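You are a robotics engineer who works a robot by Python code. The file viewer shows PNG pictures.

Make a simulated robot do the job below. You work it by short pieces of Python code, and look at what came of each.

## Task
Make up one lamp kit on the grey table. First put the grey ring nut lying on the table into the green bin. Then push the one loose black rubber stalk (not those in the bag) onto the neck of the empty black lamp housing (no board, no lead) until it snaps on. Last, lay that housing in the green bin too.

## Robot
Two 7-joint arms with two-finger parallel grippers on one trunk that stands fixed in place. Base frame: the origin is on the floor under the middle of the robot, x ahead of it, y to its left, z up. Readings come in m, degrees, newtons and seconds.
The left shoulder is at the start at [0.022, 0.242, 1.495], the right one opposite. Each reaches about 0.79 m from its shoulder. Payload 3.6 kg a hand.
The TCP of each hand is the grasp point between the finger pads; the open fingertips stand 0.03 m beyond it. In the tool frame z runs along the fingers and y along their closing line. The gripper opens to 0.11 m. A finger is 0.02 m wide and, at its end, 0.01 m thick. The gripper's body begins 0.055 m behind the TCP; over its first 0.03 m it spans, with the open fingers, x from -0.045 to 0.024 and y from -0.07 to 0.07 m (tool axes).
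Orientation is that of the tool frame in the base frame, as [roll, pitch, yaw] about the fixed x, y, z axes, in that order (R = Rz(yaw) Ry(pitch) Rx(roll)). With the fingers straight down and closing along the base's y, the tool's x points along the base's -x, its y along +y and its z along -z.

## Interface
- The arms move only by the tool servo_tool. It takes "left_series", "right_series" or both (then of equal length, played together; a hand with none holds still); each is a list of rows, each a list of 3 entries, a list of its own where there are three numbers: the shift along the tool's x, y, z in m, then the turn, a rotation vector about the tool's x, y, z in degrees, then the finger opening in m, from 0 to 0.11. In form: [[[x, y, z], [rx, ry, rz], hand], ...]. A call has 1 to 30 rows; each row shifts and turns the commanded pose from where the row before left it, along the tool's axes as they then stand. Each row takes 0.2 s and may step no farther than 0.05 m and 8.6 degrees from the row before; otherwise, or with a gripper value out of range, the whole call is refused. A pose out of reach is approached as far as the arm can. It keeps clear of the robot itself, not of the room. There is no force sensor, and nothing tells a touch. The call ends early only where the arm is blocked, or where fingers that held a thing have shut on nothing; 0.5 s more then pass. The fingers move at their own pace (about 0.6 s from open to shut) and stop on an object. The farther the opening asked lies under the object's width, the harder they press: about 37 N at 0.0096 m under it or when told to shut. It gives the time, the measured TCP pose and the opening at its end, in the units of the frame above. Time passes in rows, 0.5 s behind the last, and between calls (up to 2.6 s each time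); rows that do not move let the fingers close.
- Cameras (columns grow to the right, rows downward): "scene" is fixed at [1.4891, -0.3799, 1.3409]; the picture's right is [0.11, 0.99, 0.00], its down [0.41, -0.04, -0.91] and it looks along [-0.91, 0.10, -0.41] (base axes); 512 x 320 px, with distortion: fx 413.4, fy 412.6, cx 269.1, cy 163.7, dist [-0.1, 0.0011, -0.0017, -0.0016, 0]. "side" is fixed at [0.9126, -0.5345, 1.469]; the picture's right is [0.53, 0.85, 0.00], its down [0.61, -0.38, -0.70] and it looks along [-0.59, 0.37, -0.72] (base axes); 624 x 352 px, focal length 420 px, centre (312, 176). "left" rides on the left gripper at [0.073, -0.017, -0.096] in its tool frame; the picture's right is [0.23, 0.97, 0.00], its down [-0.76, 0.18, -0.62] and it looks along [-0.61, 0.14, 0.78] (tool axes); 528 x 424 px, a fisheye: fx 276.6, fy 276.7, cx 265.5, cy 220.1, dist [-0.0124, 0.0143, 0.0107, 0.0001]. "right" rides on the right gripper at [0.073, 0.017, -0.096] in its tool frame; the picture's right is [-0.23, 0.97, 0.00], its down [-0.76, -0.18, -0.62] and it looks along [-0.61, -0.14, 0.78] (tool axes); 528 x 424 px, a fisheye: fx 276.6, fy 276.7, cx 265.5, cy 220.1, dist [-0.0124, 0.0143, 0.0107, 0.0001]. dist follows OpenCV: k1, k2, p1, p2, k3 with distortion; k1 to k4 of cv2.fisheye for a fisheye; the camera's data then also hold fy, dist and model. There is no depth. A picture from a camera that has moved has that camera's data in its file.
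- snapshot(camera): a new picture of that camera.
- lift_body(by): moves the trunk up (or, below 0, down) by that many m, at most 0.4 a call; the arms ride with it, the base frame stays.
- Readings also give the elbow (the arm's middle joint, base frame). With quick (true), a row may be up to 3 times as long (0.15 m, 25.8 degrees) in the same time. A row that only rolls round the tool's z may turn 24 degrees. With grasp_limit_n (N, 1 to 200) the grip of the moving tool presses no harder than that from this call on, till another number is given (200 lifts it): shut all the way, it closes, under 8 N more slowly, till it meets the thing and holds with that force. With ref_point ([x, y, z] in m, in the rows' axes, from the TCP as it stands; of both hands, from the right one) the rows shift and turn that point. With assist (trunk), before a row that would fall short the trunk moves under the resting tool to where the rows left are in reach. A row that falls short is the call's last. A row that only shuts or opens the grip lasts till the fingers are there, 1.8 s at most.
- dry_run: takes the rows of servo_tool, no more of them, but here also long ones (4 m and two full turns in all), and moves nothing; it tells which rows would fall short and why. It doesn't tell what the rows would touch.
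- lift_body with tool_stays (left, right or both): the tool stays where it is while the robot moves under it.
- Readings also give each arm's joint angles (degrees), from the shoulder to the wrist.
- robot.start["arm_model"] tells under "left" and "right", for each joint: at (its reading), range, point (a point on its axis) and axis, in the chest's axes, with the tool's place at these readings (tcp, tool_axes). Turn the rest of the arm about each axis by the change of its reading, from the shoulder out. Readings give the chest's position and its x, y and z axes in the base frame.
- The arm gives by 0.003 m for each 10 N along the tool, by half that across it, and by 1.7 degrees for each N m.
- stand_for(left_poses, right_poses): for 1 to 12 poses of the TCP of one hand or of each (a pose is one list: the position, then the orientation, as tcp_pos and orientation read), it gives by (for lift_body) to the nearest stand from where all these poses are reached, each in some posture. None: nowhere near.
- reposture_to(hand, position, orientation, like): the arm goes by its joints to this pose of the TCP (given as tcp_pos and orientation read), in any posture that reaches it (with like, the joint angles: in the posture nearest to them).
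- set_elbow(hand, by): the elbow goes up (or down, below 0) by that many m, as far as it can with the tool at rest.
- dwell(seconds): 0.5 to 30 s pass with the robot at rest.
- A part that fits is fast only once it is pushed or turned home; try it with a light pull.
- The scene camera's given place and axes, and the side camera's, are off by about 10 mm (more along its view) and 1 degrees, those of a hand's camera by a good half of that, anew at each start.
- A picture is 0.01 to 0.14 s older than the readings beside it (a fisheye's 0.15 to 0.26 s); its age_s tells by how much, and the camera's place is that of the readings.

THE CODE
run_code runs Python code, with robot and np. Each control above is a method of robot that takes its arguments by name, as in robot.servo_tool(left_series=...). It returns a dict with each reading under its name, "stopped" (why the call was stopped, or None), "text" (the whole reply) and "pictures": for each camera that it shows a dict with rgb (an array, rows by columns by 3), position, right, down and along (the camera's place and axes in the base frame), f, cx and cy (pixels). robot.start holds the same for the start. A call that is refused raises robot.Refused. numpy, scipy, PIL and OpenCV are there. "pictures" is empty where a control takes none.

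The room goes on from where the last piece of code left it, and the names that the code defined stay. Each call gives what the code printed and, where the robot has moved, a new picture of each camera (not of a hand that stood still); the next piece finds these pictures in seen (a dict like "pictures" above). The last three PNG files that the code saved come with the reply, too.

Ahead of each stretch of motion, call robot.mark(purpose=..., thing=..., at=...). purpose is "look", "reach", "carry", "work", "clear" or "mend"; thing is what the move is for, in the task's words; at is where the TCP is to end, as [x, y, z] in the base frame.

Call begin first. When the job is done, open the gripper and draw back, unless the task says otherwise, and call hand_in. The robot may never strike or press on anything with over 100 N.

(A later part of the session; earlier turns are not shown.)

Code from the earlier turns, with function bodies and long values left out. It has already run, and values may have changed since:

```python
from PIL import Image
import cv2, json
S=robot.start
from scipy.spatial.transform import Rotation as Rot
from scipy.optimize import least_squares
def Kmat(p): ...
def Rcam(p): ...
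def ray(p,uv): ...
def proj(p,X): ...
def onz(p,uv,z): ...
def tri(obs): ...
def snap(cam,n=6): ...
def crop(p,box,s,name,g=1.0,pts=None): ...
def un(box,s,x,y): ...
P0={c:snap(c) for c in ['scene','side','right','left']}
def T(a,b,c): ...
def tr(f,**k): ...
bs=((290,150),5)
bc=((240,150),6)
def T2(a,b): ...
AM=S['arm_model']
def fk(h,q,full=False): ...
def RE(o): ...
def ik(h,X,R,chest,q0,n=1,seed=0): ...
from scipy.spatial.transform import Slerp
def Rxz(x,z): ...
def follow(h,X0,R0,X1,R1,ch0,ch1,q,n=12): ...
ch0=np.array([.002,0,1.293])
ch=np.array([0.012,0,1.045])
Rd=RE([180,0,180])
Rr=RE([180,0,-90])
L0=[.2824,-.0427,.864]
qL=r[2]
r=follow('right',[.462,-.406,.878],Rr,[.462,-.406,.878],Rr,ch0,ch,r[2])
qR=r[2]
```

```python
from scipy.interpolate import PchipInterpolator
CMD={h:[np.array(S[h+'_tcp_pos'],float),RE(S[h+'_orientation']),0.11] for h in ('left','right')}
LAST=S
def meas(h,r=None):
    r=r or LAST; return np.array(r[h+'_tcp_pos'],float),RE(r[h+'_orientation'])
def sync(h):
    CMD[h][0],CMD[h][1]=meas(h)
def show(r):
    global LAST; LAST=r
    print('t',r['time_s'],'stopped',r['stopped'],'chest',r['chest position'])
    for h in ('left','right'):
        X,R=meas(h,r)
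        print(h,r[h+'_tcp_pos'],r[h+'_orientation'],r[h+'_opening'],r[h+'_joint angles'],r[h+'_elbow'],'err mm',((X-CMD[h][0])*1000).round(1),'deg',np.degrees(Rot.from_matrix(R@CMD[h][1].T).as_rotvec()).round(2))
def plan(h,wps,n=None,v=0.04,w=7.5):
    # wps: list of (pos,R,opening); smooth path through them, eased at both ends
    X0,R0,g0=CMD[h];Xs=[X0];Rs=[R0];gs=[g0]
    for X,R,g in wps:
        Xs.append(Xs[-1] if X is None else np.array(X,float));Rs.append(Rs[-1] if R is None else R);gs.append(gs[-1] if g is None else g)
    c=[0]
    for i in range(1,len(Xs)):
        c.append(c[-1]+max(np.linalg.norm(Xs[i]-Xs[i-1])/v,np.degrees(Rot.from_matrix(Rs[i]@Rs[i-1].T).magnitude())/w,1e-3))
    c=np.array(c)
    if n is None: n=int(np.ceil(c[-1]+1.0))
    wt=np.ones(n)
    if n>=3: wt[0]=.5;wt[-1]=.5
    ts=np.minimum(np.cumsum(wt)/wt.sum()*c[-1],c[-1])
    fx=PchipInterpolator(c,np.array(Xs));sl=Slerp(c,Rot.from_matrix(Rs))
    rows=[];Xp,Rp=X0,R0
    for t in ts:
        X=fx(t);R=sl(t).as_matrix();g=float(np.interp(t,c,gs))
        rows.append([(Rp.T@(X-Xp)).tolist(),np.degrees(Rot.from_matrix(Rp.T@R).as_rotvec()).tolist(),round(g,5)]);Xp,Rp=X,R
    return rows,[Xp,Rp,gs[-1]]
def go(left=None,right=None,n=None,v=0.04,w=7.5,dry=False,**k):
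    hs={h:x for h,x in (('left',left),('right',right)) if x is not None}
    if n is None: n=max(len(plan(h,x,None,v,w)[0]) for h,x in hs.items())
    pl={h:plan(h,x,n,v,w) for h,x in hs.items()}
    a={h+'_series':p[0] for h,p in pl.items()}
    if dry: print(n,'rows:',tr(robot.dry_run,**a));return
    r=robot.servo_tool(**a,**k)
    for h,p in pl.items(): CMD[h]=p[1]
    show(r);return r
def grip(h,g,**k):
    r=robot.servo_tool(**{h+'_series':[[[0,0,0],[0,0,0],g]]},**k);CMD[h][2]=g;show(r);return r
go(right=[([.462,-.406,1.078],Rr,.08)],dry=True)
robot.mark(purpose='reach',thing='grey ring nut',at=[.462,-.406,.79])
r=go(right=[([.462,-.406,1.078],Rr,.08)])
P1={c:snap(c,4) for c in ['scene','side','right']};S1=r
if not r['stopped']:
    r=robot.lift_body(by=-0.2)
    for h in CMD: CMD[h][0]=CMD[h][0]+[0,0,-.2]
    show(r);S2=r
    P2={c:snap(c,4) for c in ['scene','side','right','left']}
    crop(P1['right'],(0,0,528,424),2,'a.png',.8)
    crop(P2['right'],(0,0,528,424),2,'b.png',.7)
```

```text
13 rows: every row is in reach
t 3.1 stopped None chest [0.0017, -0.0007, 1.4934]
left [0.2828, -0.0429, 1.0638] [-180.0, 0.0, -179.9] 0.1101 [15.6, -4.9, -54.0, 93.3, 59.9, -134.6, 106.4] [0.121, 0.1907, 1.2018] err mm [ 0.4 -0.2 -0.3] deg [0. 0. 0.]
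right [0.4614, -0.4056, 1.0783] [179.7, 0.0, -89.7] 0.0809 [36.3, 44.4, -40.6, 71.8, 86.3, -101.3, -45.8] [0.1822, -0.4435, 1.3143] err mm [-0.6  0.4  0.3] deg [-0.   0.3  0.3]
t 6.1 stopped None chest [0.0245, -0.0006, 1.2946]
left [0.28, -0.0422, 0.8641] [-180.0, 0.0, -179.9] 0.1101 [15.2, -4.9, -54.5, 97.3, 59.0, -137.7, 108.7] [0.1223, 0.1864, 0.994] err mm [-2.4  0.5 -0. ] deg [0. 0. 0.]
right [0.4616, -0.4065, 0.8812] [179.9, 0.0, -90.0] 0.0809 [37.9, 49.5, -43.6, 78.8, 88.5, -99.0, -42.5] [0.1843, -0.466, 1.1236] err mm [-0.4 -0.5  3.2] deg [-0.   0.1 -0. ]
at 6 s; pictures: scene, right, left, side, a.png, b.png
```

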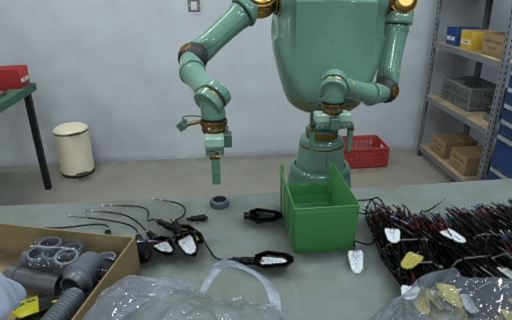

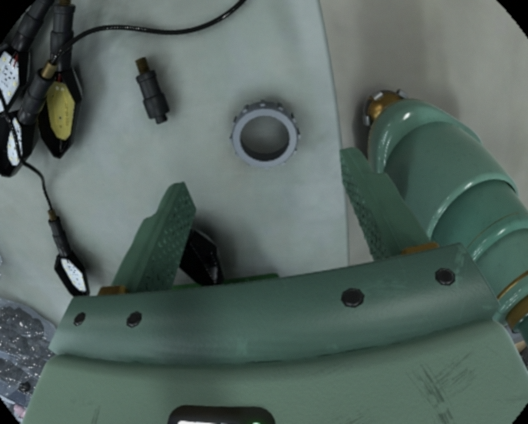

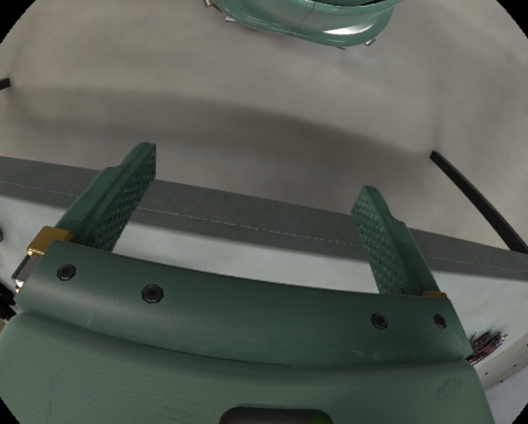

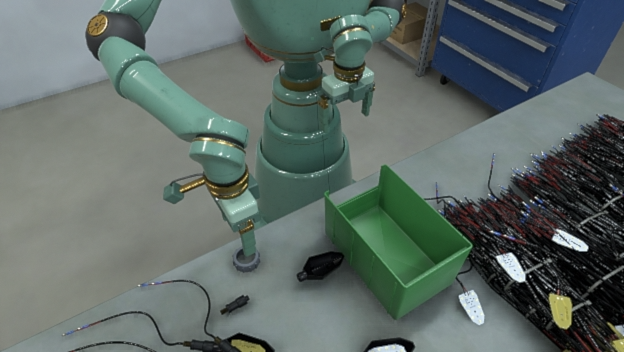

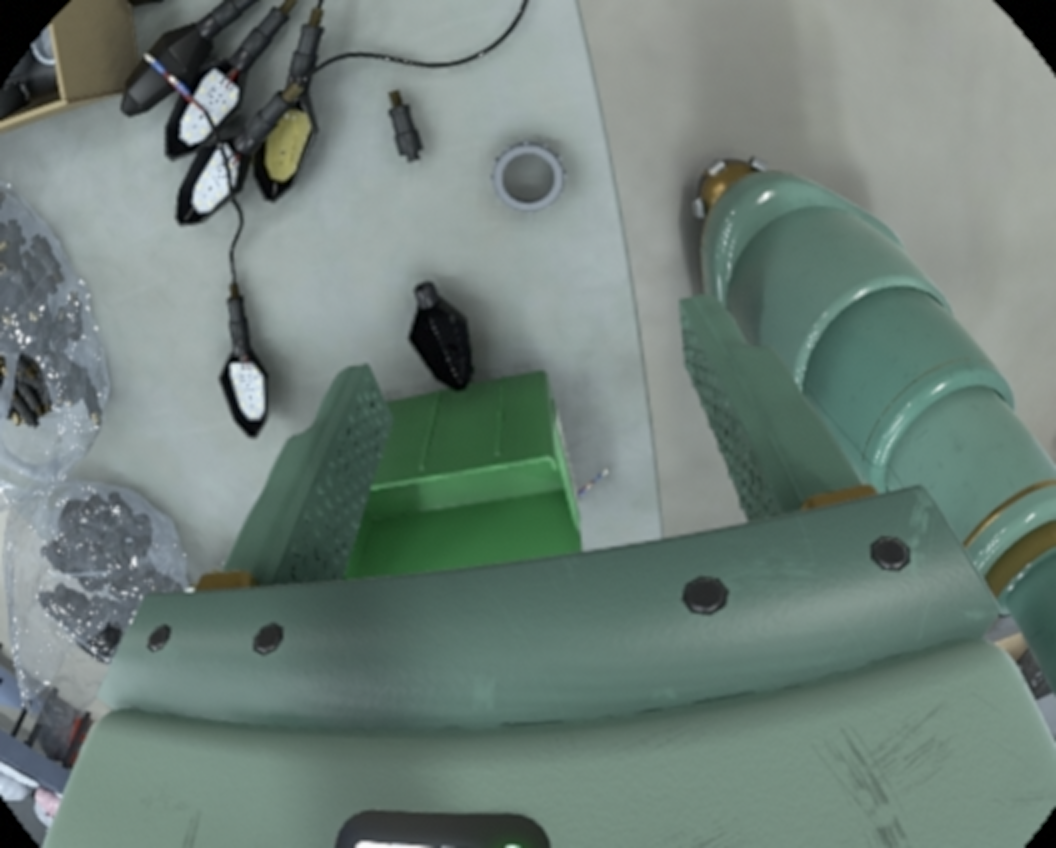

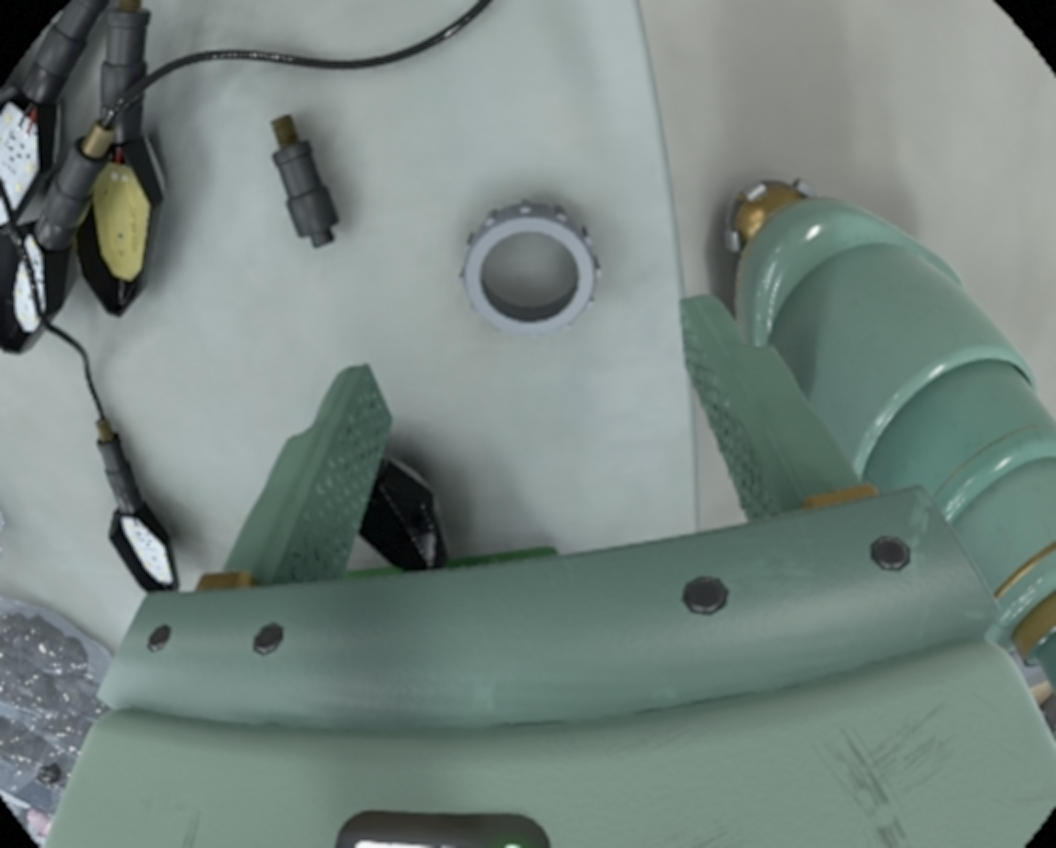

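```python
print(S2['chest axes'],S2['trunk travel left (down, up)'])
crop(P1['right'],(160,30,320,210),6,'a.png',.55)
crop(P2['right'],(120,45,310,175),6,'b.png',.6)
crop(P2['scene'],(165,90,295,230),7,'c.png',.7)
```

```text
[[0.9977, 0.0, -0.0684], [0.0, 1.0, 0.0001], [0.0684, -0.0001, 0.9977]] [-0.408, 0.355]
at 6 s; pictures: a.png, b.png, c.png
```

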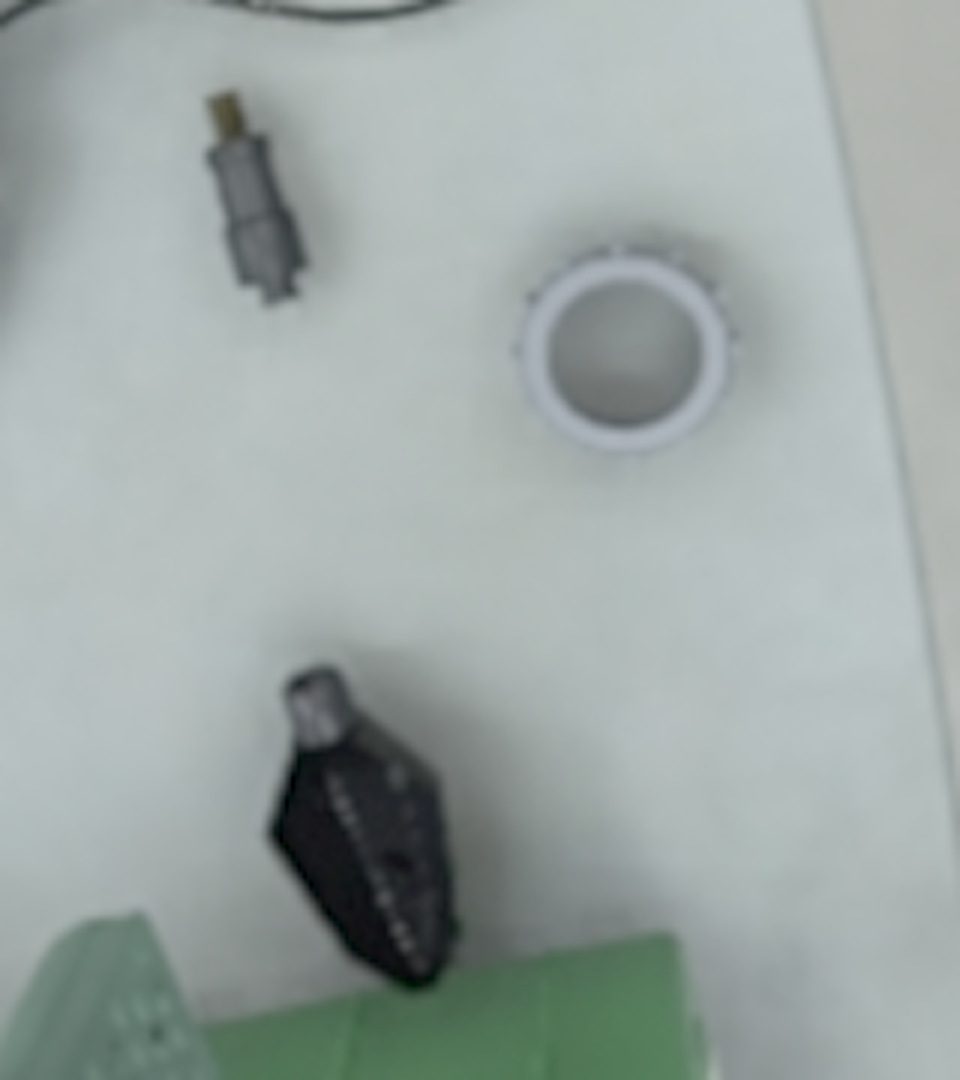

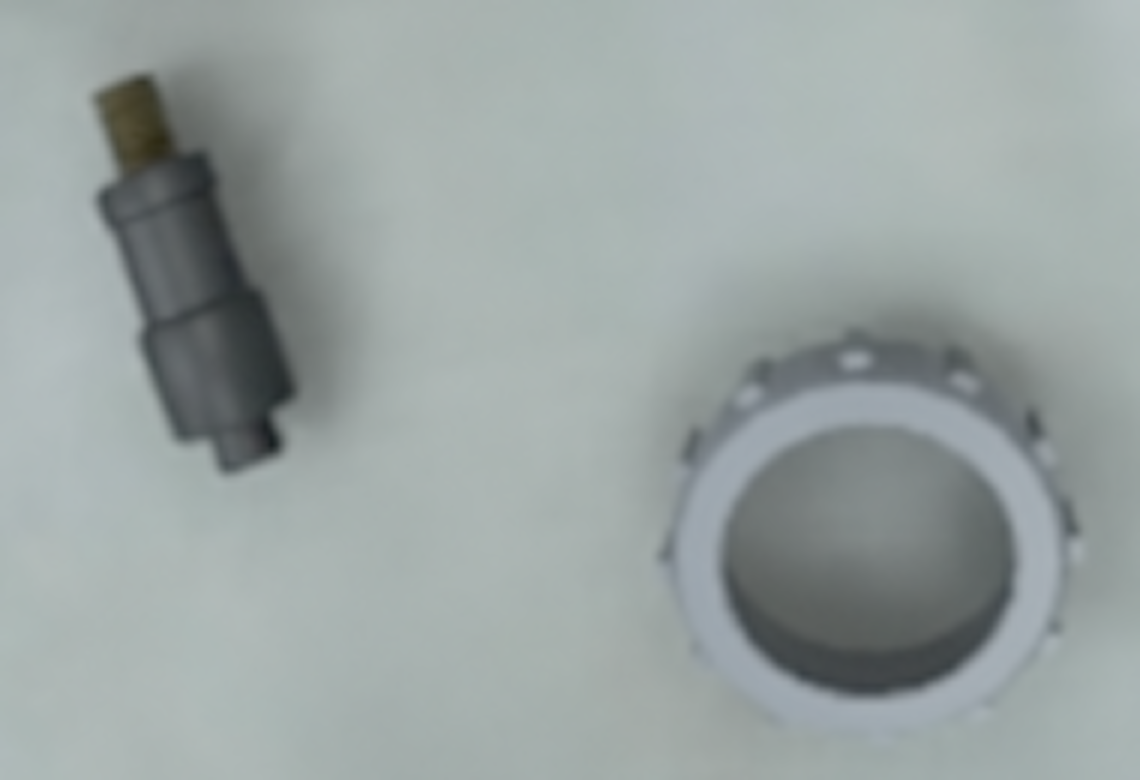

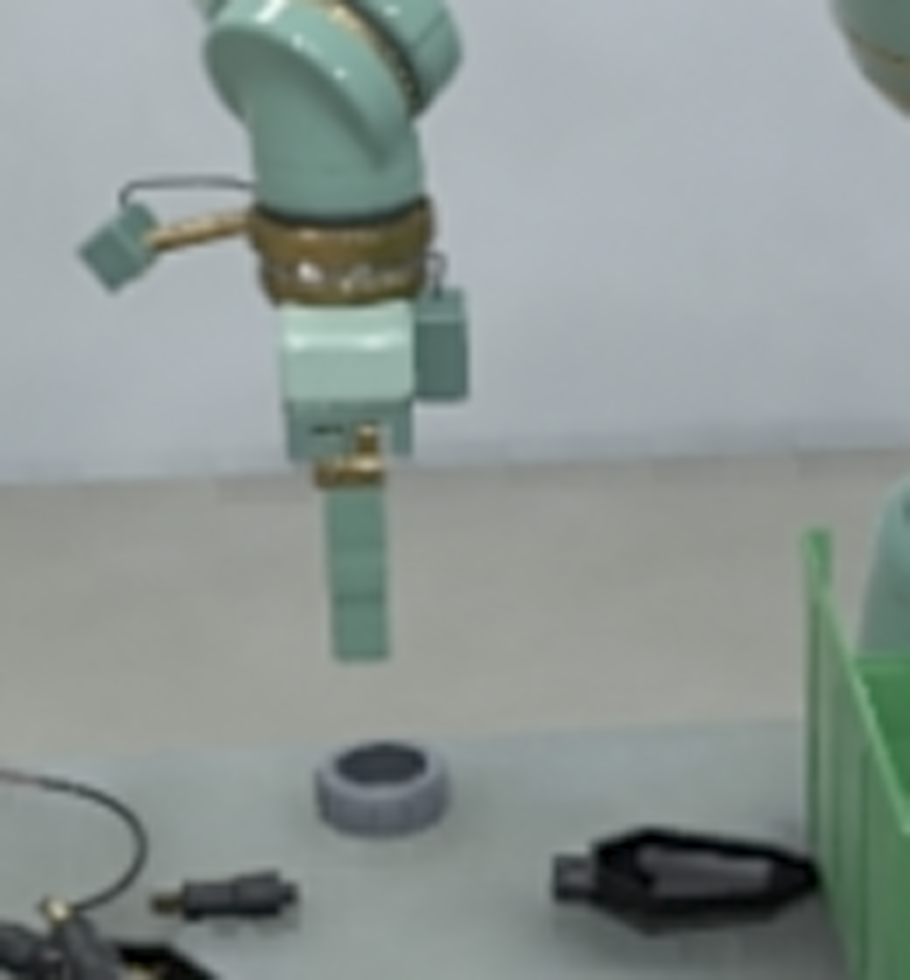

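```python
def tipcorners(g):
    return np.array([[sx*.01,sy*g/2,.03] for sy in (-1,1) for sx in (1,-1)])
def W(h,r,pts):
    X,R=meas(h,r);return np.atleast_2d(pts)@R.T+X
def multi(items,name):
    ims=[]
    for it in items:
        crop(it[0],it[1],it[2],'/tmp/t.png',*it[3:]);ims.append(np.array(Image.open('/tmp/t.png')))
    H=max(i.shape[0] for i in ims)
    Image.fromarray(np.hstack([np.pad(i,((0,H-i.shape[0]),(0,0),(0,0))) for i in ims])).save(name)
q=proj(P1['right'],W('right',S1,tipcorners(.0809)));print(q)
multi([(P1['right'],(155,170,215,230),10,.8,q),(P1['right'],(325,135,385,195),10,.8,q)],'a.png')
q=proj(P0['right'],W('right',S,tipcorners(.11)));print(q)
multi([(P0['right'],(130,175,190,235),10,.8,q),(P0['right'],(350,130,410,190),10,.8,q)],'b.png')
q=proj(P2['left'],W('left',S2,tipcorners(.11)));print(q)
multi([(P2['left'],(115,130,175,190),10,.8,q),(P2['left'],(335,170,395,230),10,.8,q)],'c.png')
```

```text
[[186.8787 183.647 ]
 [199.7507 212.1046]
 [336.2513 152.1739]
 [339.6764 184.8541]]
[[167.2552 186.7863]
 [180.7896 214.2114]
 [366.0102 145.6332]
 [367.4251 178.2642]]
[[167.9995 144.327 ]
 [166.4883 177.4633]
 [368.5764 185.5923]
 [354.8718 213.3106]]
at 6 s; pictures: b.png, t.png, c.png
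```

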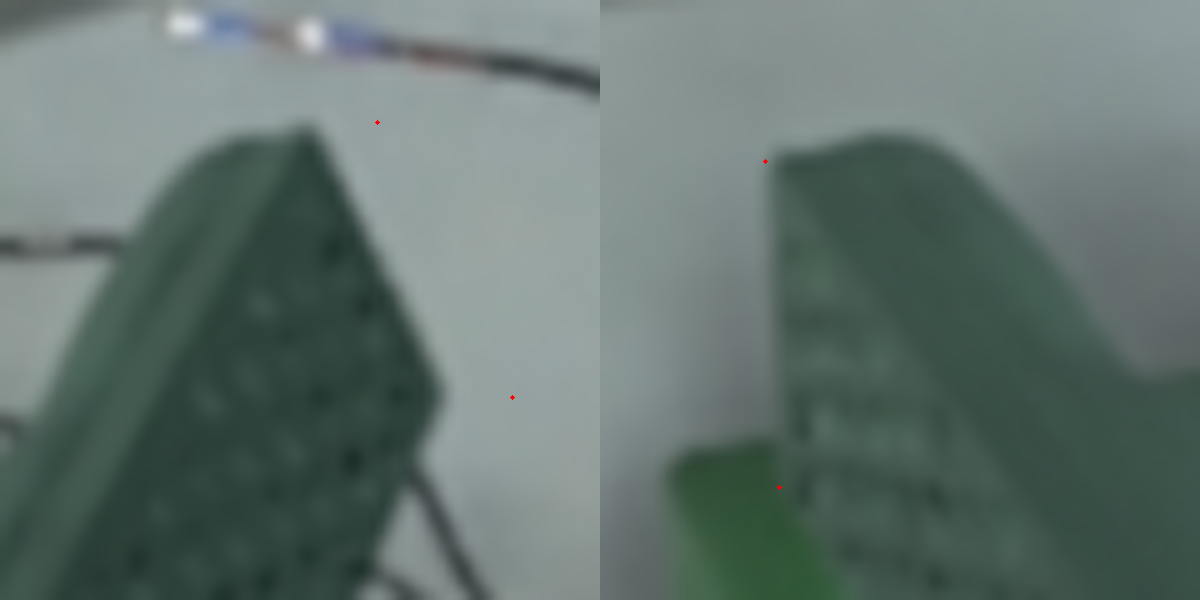

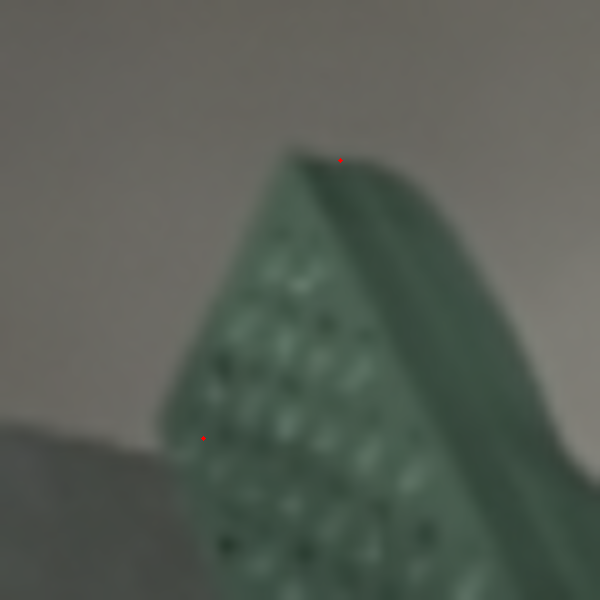

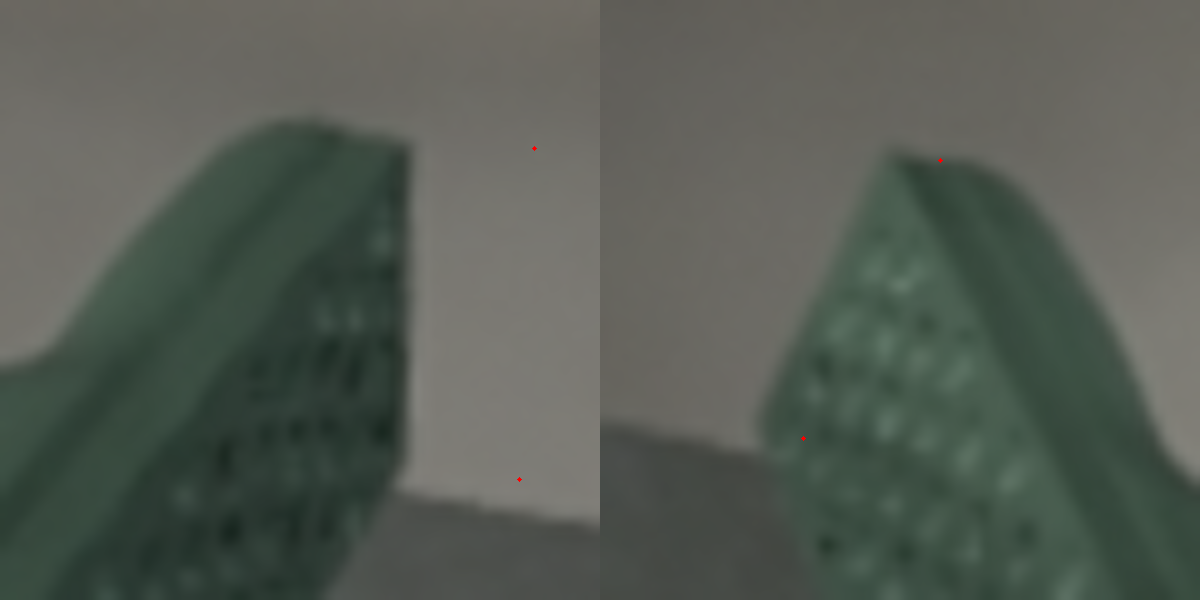

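```python
def cropa(p,box,s,g=1.0,pts=None):
    a=p.get('f32',p['rgb']).astype(np.float32)[box[1]:box[3],box[0]:box[2]]
    a=cv2.resize(a,None,fx=s,fy=s,interpolation=cv2.INTER_CUBIC)
    a=(255*(np.clip(a,0,255)/255)**g).astype(np.uint8).copy()
    if pts is not None:
        for u,v in pts: cv2.circle(a,(int(round((u-box[0]+.5)*s-.5)),int(round((v-box[1]+.5)*s-.5))),2 if len(pts)<40 else 1,(255,0,0),-1)
    return a
def multi(items,name):
    ims=[cropa(*it) for it in items];H=max(i.shape[0] for i in ims)
    Image.fromarray(np.hstack([np.pad(i,((0,H-i.shape[0]),(0,0),(0,0))) for i in ims])).save(name)
multi([(P1['right'],(155,170,215,230),8,.8),(P1['right'],(325,135,385,195),8,.8),(P1['right'],(255,175,315,255),8,.8)],'a.png')
multi([(P0['right'],(350,135,500,230),7,.8)],'b.png')
multi([(P2['side'],(215,215,285,285),8,.8,proj(P2['side'],W('right',S2,tipcorners(.085)))),(P2['scene'],(190,150,240,200),10,.8,proj(P2['scene'],W('right',S2,tipcorners(.085))))],'c.png')
```

```text
at 6 s; pictures: a.png, b.png, c.png
```

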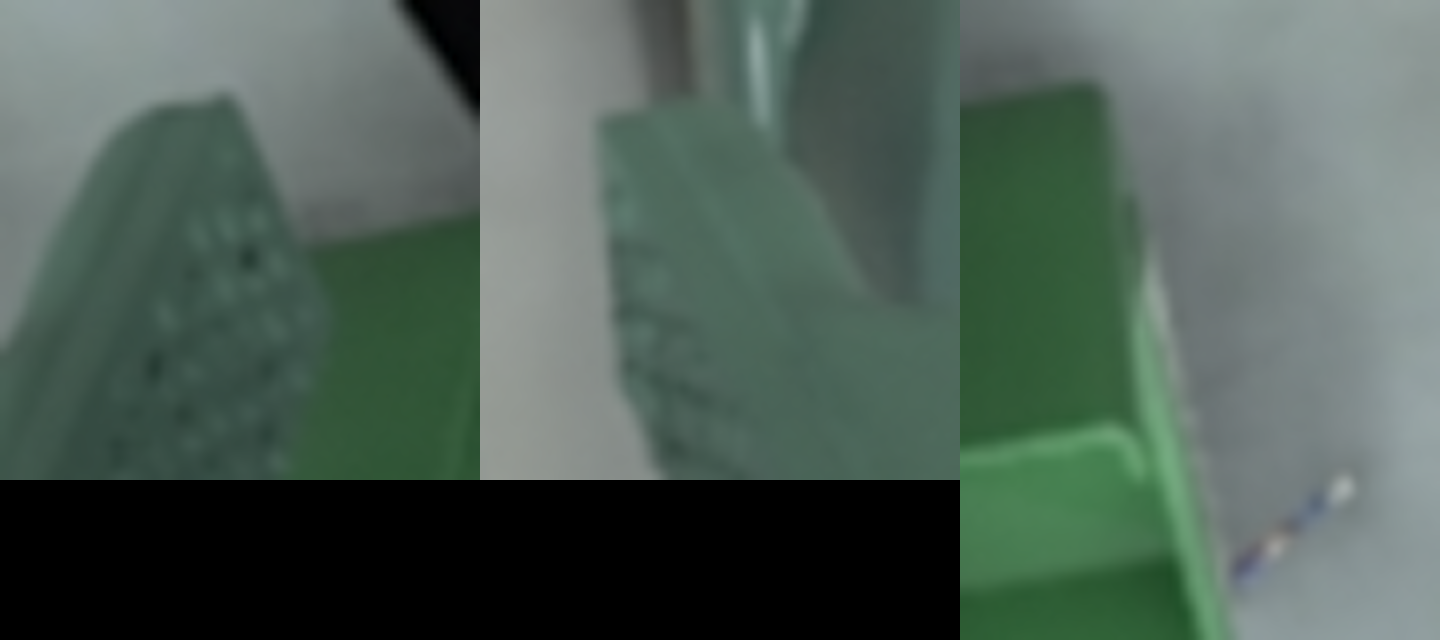

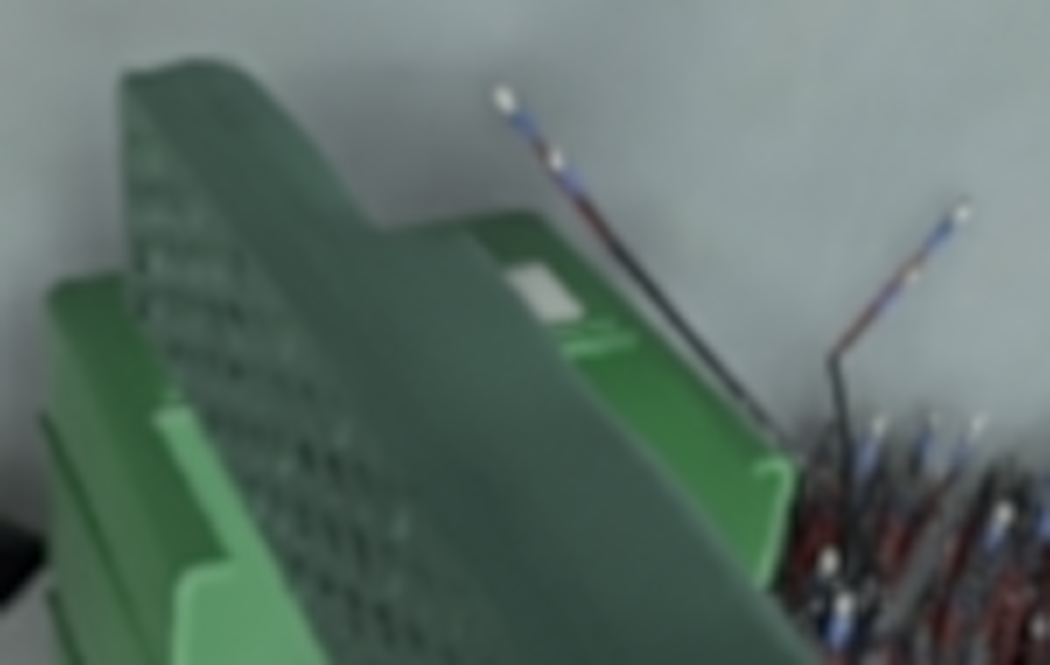

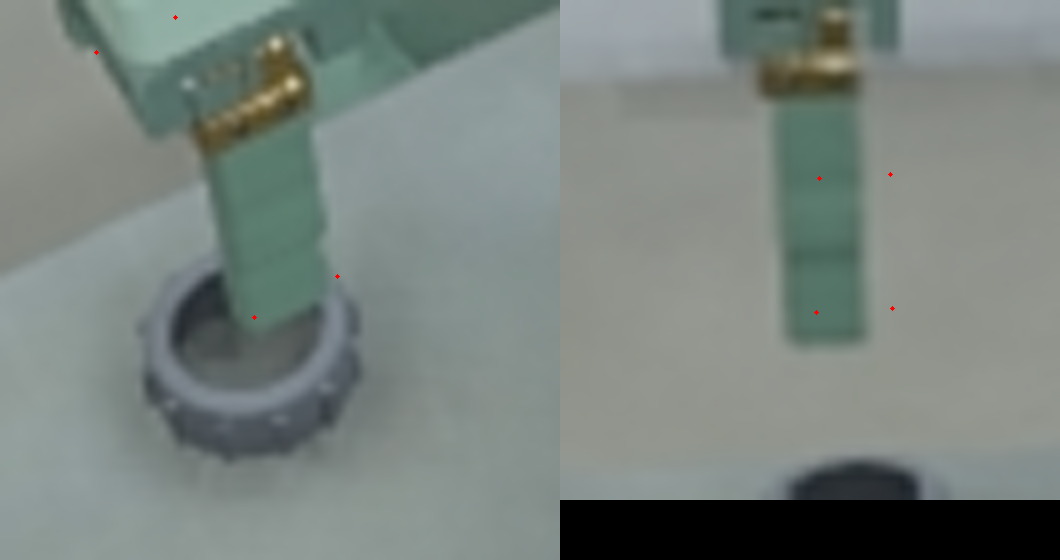

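```python
for PP in (P0,P1,P2):
    for c in PP: PP[c]['cam']=c
_snap=snap
def snap(cam,n=4):
    p=_snap(cam,n);p['cam']=cam;return p
CAL={c:np.zeros(6) for c in ['scene','side','left','right']}
def cal(p,C=None):
    d=(C or CAL)[p['cam']];R=Rcam(p);u,_,vt=np.linalg.svd(R);R=u@vt;q=dict(p)
    q['position']=p['position']+R.T@d[:3]/1000
    R2=(R.T@Rot.from_rotvec(np.radians(d[3:])).as_matrix()).T
    q['right'],q['down'],q['along']=R2;return q
OBS=[];TOBS=[]
def ob(name,p,box,s,x,y,sig=.5): OBS.append((name,p,np.array(un(box,s,x,y)),sig))
def tob(h,r,k,p,box,s,x,y,sig=.5,dy=0): TOBS.append((h,r,k,p,np.array(un(box,s,x,y)),sig,dy))
for n,a,b,c in [('ring',(277,216),(346,203),(353,212)),('brass',(128,555),(118,344),(145,448)),('plug',(292,464),(263,333),(313,428)),('neck',(592,348),(519,318),(626,447))]:
    ob(n,P0['side'],(200,220),6,*a);ob(n,P0['scene'],(170,170),7,*b);ob(n,P0['right'],(200,150),6,*c)
for n,a in [('ring',(624,353)),('brass',(223,95)),('plug',(283,298)),('neck',(311,681))]: ob(n,P1['right'],(160,30),6,*a)
for n,a in [('ring',(869,559)),('brass',(123,88)),('plug',(252,458))]: ob(n,P2['right'],(120,45),6,*a)
for n,a in [('ring',(173,166)),('w1',(922,238)),('w2',(966,298)),('binNL',(890,568))]: ob(n,P0['left'],(20,130),5,*a)
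for n,a in [('w1',(503,97)),('w2',(556,160)),('binNL',(785,466)),('binNR',(188,578)),('w3',(962,213))]: ob(n,P0['right'],(350,135),7,*a)
for n,a in [('w1',(1342-960,488)),('w2',(1276-960,543)),('binNR',(1118-960,433))]: ob(n,P1['right'],(255,175),8,*a)
for n,a,b in [('binNR',(178,215),(245,99)),('binNL',(475,79),(554,78)),('binFR',(578,684),(333,353)),('binFL',(910,478),(714,329))]:
    ob(n,P0['side'],(290,150),5,*a);ob(n,P0['scene'],(240,150),6,*b)
tob('right',S,0,P0['right'],(130,175),10,312,120);tob('right',S,1,P0['right'],(130,175),10,448,392);tob('right',S,2,P0['right'],(350,130),10,172,152)
tob('right',S1,0,P1['right'],(155,170),8,230,90);tob('right',S1,1,P1['right'],(155,170),8,336,316);tob('right',S1,2,P1['right'],(325,135),8,595-480,119);tob('right',S1,3,P1['right'],(325,135),8,619-480,382)
tob('left',S2,0,P2['left'],(115,130),10,414,142);tob('left',S2,1,P2['left'],(115,130),10,405,465);tob('left',S2,2,P2['left'],(335,170),10,290,144);tob('left',S2,3,P2['left'],(335,170),10,155,420)
tob('right',S2,0,P2['side'],(215,215),8,247,337,1,.004);tob('right',S2,1,P2['side'],(215,215),8,327,298,1,.004)
tob('right',S2,0,P2['scene'],(190,150),10,787-560,349,1,.004);tob('right',S2,1,P2['scene'],(190,150),10,866-560,345,1,.004)
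def BA(verbose=True):
    global PT,GAP
    names=[n for n in dict.fromkeys(o[0] for o in OBS) if sum(o[0]==n for o in OBS)>1]
    X0=[tri([(o[1],o[2]) for o in OBS if o[0]==n])[0]*1000 for n in names]
    cams=list(CAL)
    def f(x,ret=False):
        C={c:x[6*i:6*i+6] for i,c in enumerate(cams)};gap,dz=x[24:26];Xs=x[26:].reshape(-1,3)/1000;res=[];lab=[]
        for n,p,uv,sig in OBS:
            if n in names: res.append((proj(cal(p,C),Xs[names.index(n)])[0]-uv)/sig);lab.append((n,p['cam']))
        for h,r,k,p,uv,sig,dy in TOBS:
            t=tipcorners(r[h+'_opening']+gap/1000+2*dy)[k]+[0,0,dz/1000]
            res.append((proj(cal(p,C),W(h,r,t))[0]-uv)/sig);lab.append((h+str(k),p['cam']))
        if ret: return res,lab
        pri=[C[c]/(np.array([8,8,14,.8,.8,.8]) if c in('scene','side') else np.array([4,4,6,.5,.5,.5])) for c in cams]
        return np.r_[np.concatenate(res),np.concatenate(pri),gap/1.5,dz/1.]
    s=least_squares(f,np.r_[np.zeros(26),np.ravel(X0)],loss='soft_l1',f_scale=2)
    sd=np.sqrt(np.diag(np.linalg.inv(s.jac.T@s.jac)))
    for i,c in enumerate(cams): CAL[c]=s.x[6*i:6*i+6];print(c,CAL[c].round(2),sd[6*i:6*i+6].round(2))
    GAP=s.x[24:26];print('gap,dz',GAP,sd[24:26])
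    PT={n:s.x[26+3*i:29+3*i]/1000 for i,n in enumerate(names)}
    for i,n in enumerate(names): print(n,PT[n],sd[26+3*i:29+3*i].round(1))
    res,lab=f(s.x,True);print('rms',np.sqrt(np.mean(np.square(res))),[(l,r.round(1)) for r,l in zip(res,lab) if np.abs(r).max()>2])
BA()
```

```text
scene [-2.08 -3.41  1.18  0.21  0.42  0.26] [6.21 6.65 5.09 0.35 0.32 0.32]
side [  3.57  -1.5  -10.49  -0.02   0.14   0.27] [5.71 5.51 3.45 0.4  0.4  0.28]
left [ 6.53  0.07 -1.06 -0.37 -0.59  0.1 ] [0.54 0.75 1.28 0.17 0.18 0.12]
right [ 1.53  1.67 -0.73  0.22 -0.18 -0.4 ] [0.38 0.66 1.38 0.08 0.1  0.14]
gap,dz [4.4778 0.1534] [0.804  0.9638]
ring [ 0.4619 -0.4037  0.7812] [0.4 0.5 1.5]
brass [ 0.5387 -0.4899  0.7699] [0.8 0.7 1.6]
plug [ 0.539  -0.4362  0.7718] [0.7 0.6 1.5]
neck [ 0.5592 -0.3409  0.7836] [0.8 0.7 1.6]
w1 [ 0.4517 -0.1072  0.7651] [1.  1.  1.9]
w2 [ 0.472  -0.0899  0.7647] [1.2 1.1 2.1]
binNL [ 0.4849 -0.0914  0.8861] [1.2 0.8 1.6]
binNR [ 0.4851 -0.2357  0.8853] [0.7 0.7 1.5]
binFR [ 0.714  -0.2351  0.8851] [2.  1.8 2.9]
binFL [ 0.7148 -0.0901  0.886 ] [2.2 2.4 3.1]
rms 1.1075021830042298 [(('binNR', 'side'), array([-0.4,  2.1])), (('right0', 'right'), array([ 4.9, -2.8])), (('right1', 'right'), array([ 4.5, -2.6])), (('right2', 'right'), array([ 2.3, -2.1])), (('right0', 'right'), array([-2. ,  2.6])), (('right1', 'right'), array([-2.9,  2.7]))]
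at 6 s; pictures: none, as the robot has not moved
```

```python
r=robot.snapshot(camera='right');print(r.keys());print(r['text'][:300])
for PP,SS in ((P0,S),(P1,S1),(P2,S2),(S['pictures'],S),(S1['pictures'],S1)):
    for h in ('right','left'):
        if h in PP:
            X,R=meas(h,SS);print(h,R.T@(PP[h]['position']-X),Rot.from_matrix(R.T@Rcam(PP[h]).T).as_euler('xyz',degrees=True))
r=robot.lift_body(by=-0.25,tool_stays='both');show(r);S3=r
print(r['chest axes'],r['trunk travel left (down, up)'])
sync('left');sync('right')
P3={c:snap(c,4) for c in ['scene','side','right','left']}
print(tr(robot.stand_for,right_poses=[[0.539,-0.465,0.795,180,0,-90],[0.56,-0.32,0.795,180,0,-90],[0.57,-0.16,0.8,180,0,-90]]))
```

```text
dict_keys(['stopped', 'text', 'taken', 'pictures'])
taken
right [ 0.073   0.0168 -0.0974] [-38.5786  -0.0641 103.2213]
left [ 0.0735 -0.0175 -0.0954] [-38.5066   0.0235  76.9558]
right [ 0.0735  0.0184 -0.0963] [-38.5849   0.075  103.2647]
right [ 0.0726  0.0171 -0.0946] [-38.5895   0.0483 103.0974]
left [ 0.0712 -0.0183 -0.0964] [-38.5466   0.0334  77.0545]
right [ 0.073   0.0168 -0.0974] [-38.5786  -0.0641 103.2213]
left [ 0.0735 -0.0175 -0.0954] [-38.5066   0.0235  76.9558]
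t 6.7 stopped None chest [0.0248, -0.0007, 1.2945]
left [0.2818, -0.0417, 0.8635] [-180.0, 0.0, -179.9] 0.1101 [15.3, -4.9, -54.5, 97.2, 59.0, -137.6, 108.6] [0.1212, 0.1924, 0.9927] err mm [-0.6  1.  -0.6] deg [0. 0. 0.]
right [0.4626, -0.4066, 0.8789] [179.8, 0.0, -90.0] 0.0809 [37.9, 49.4, -43.6, 78.6, 88.6, -99.1, -42.6] [0.1858, -0.4656, 1.122] err mm [ 0.6 -0.6  0.9] deg [-0.   0.2 -0. ]
[[0.9976, 0.0, -0.0687], [0.0, 1.0, 0.0003], [0.0687, -0.0002, 0.9976]] [-0.405, 0.358]
by: -0.3
at 7 s; pictures: scene, side
```

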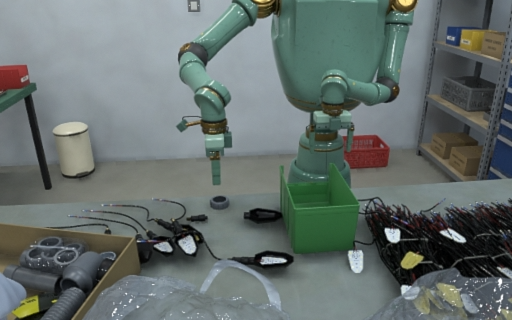

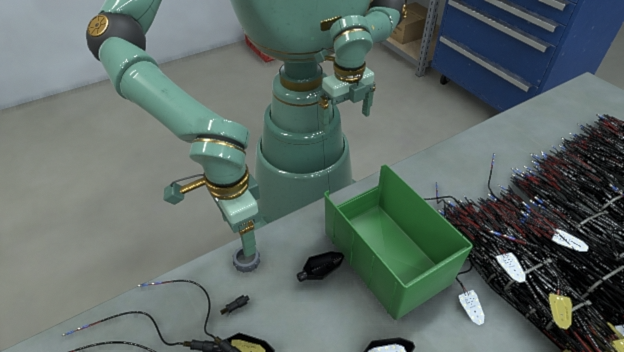

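```python
print(S3['text']);print(S2['text'])
```

```text
time_s: 6.7
left_tcp_pos: [0.2818, -0.0417, 0.8635]
left_orientation: [-180.0, 0.0, -179.9]
left_opening: 0.1101
left_joint angles: [15.3, -4.9, -54.5, 97.2, 59.0, -137.6, 108.6]
left_elbow: [0.1212, 0.1924, 0.9927]
left hand out of reach, approached as far as the arm can: row 1
right_tcp_pos: [0.4626, -0.4066, 0.8789]
right_orientation: [179.8, 0.0, -90.0]
right_opening: 0.0809
right_joint angles: [37.9, 49.4, -43.6, 78.6, 88.6, -99.1, -42.6]
right_elbow: [0.1858, -0.4656, 1.122]
trunk travel left (down, up): [-0.405, 0.358]
chest position: [0.0248, -0.0007, 1.2945]
chest axes: [[0.9976, 0.0, -0.0687], [0.0, 1.0, 0.0003], [0.0687, -0.0002, 0.9976]]
time_s: 6.1
left_tcp_pos: [0.28, -0.0422, 0.8641]
left_orientation: [-180.0, 0.0, -179.9]
left_opening: 0.1101
left_joint angles: [15.2, -4.9, -54.5, 97.3, 59.0, -137.7, 108.7]
left_elbow: [0.1223, 0.1864, 0.994]
right_tcp_pos: [0.4616, -0.4065, 0.8812]
right_orientation: [179.9, 0.0, -90.0]
right_opening: 0.0809
right_joint angles: [37.9, 49.5, -43.6, 78.8, 88.5, -99.0, -42.5]
right_elbow: [0.1843, -0.466, 1.1236]
trunk travel left (down, up): [-0.408, 0.355]
chest position: [0.0245, -0.0006, 1.2946]
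chest axes: [[0.9977, 0.0, -0.0684], [0.0, 1.0, 0.0001], [0.0684, -0.0001, 0.9977]]
at 7 s; pictures: none, as the robot has not moved
```

```python
multi([(P1['right'],(50,0,170,120),8,.5)],'a.png')
P3['scene']=snap('scene',16);P3['side']=snap('side',16)
multi([(P3['scene'],(235,195,290,235),12,.45),(P3['side'],(292,243,352,291),10,.45)],'b.png')
multi([(P0['right'],(298,196,362,244),10,.45),(P3['right'],(165,215,235,295),8,.45)],'c.png')
```

```text
at 7 s; pictures: a.png, b.png, c.png
```

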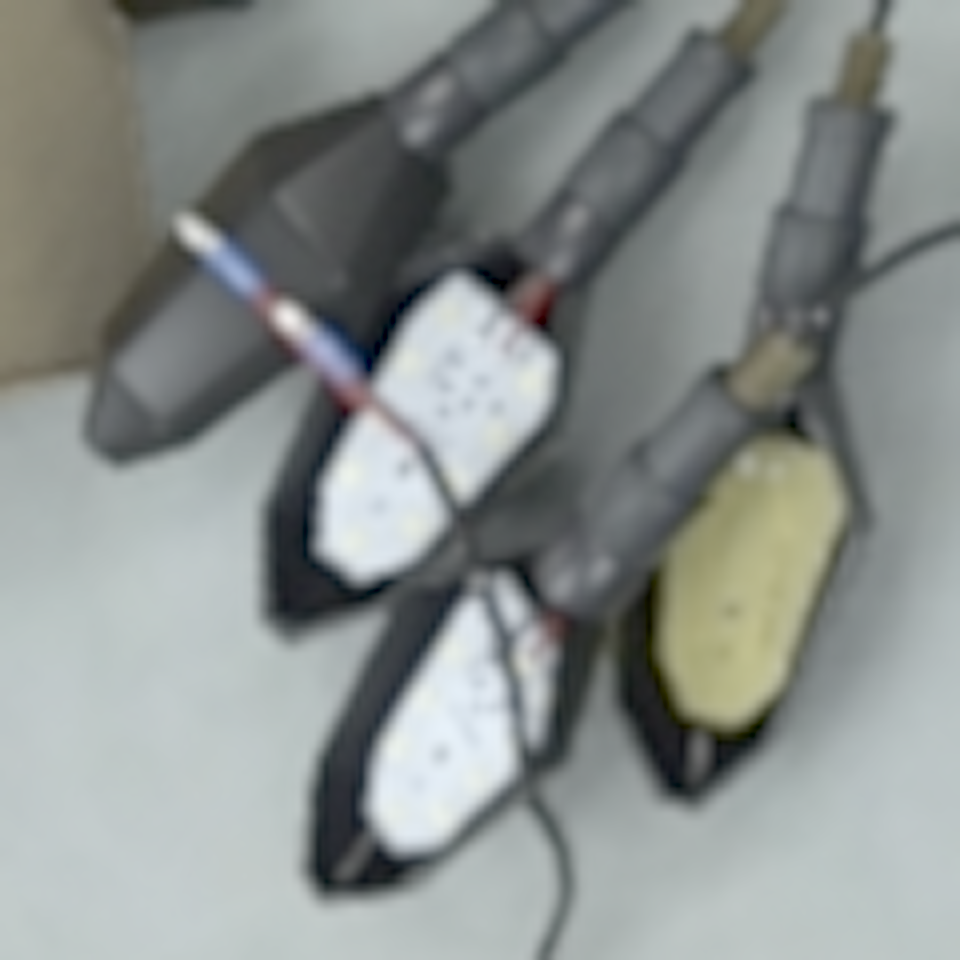

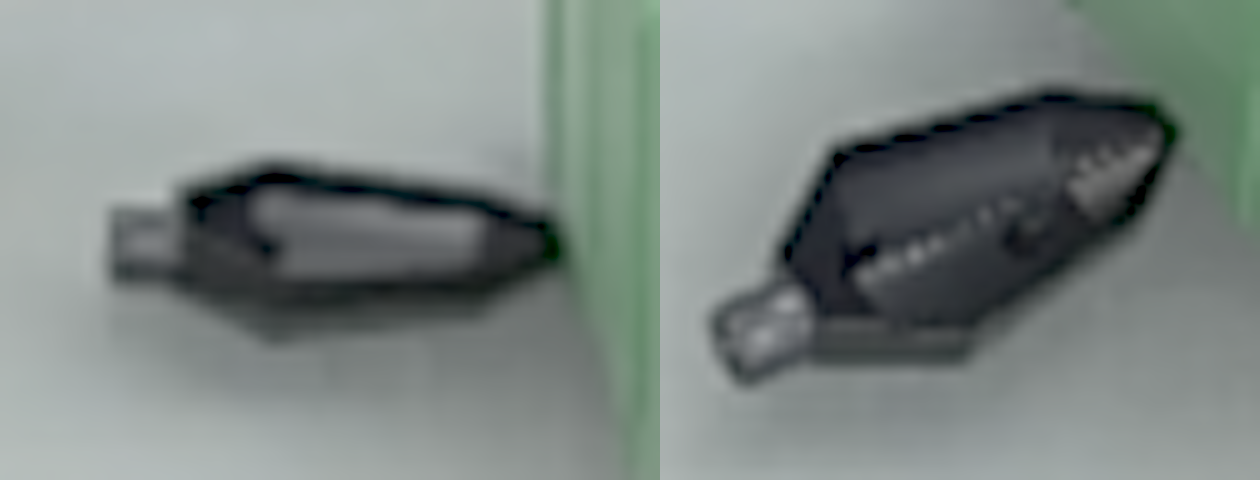

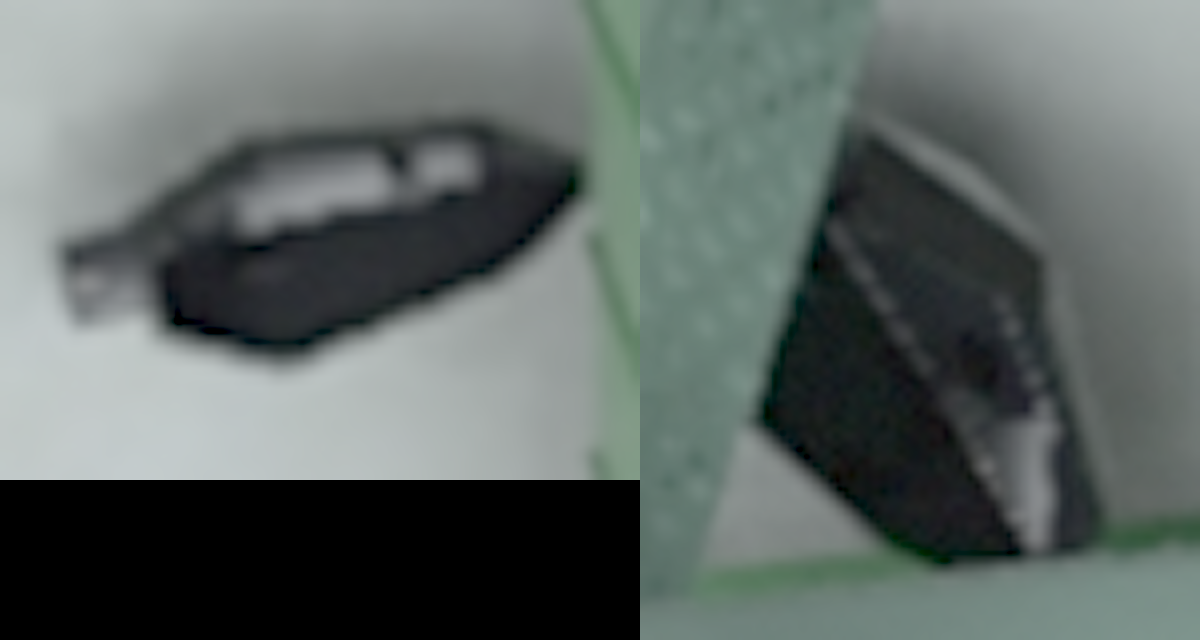

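```python
def RL(a):
    c,s=np.cos(np.radians(a)),np.sin(np.radians(a));return Rxz([-s,-c,0],[c,-s,0])
go(left=[([.50,.0,.97],RL(30),.06)],dry=True)
print(follow('left',CMD['left'][0],CMD['left'][1],[.5,0,.97],RL(30),np.array([.025,0,1.294]),np.array([.025,0,1.294]),S3['left_joint angles']))
```

```text
15 rows: every row is in reach
(0, 0.0, array([  3.,   2., -30.,  92.,   8.,  -4.,  87.]), array([0.084, 0.237, 0.983]))
at 7 s; pictures: scene, side
```

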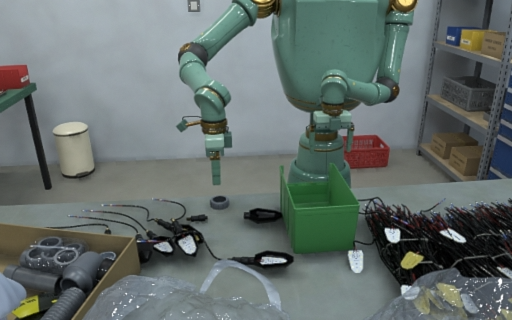

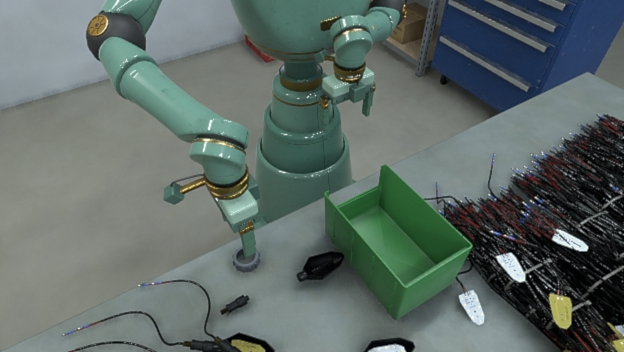

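```python
def ik(h,X,R,chest,q0):
    lo,hi=np.array(AM[h]['range']).T;Rc=Rot.from_euler('y',chest[3],degrees=True).as_matrix();qs=np.clip(np.array(q0,float),lo+1,hi-1)
    def f(q):
        x,r=fk(h,q); return np.r_[(Rc@x+chest[:3]-X)*1000,np.degrees(Rot.from_matrix(Rc@r@R.T).as_rotvec())*3,(q-qs)*0.01]
    s=least_squares(f,qs,bounds=(lo,hi),max_nfev=60)
    return [(round(float(np.linalg.norm(s.fun[:6])),1),s.x.round(0),(Rc@fk(h,s.x,True)[2][3]+chest[:3]).round(3))]
cA=np.array([.025,0,1.294,3.9]);cB=np.array([.07,0,1.045,11.])
Rw=Slerp([0,1],Rot.from_matrix([CMD['left'][1],RL(35)]))(.78).as_matrix();print(Rw)
for Xw in ([.5,0,.97],[.48,-.02,.95]):
    r=follow('left',CMD['left'][0],CMD['left'][1],Xw,Rw,cA,cA,S3['left_joint angles']);print(r)
    r=follow('left',Xw,Rw,Xw,Rw,cA,cB,r[2]);print(r)
    r=follow('left',Xw,Rw,[.53,-.25,.97],RL(35),cB,cB,r[2]);print(r)
go(left=[([.50,.0,.97],Rw,.06)],dry=True)
```

```text
[[-0.7105 -0.1351  0.6906]
 [-0.6907  0.3215 -0.6478]
 [-0.1345 -0.9372 -0.3217]]
(0, 0.0, array([ 15.,  10., -33.,  99.,  39., -38.,  77.]), array([0.13 , 0.282, 0.994]))
(0, 0.0, array([  40.,   -1.,  -26.,  131.,   53., -101.,  116.]), array([0.263, 0.224, 0.781]))
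(0, 0.0, array([ 50., -23., -56.,  85., -14., -55., 147.]), array([0.278, 0.098, 0.837]))
(0, 0.0, array([ 14.,  10., -38.,  98.,  31., -33.,  82.]), array([0.12 , 0.28 , 0.991]))
(0, 0.0, array([ 34.,  -4., -30., 132.,  46., -99., 113.]), array([0.235, 0.207, 0.766]))
(0, 0.0, array([ 50., -23., -56.,  85., -14., -55., 147.]), array([0.278, 0.098, 0.837]))
12 rows: every row is in reach
at 7 s; pictures: scene, side
```

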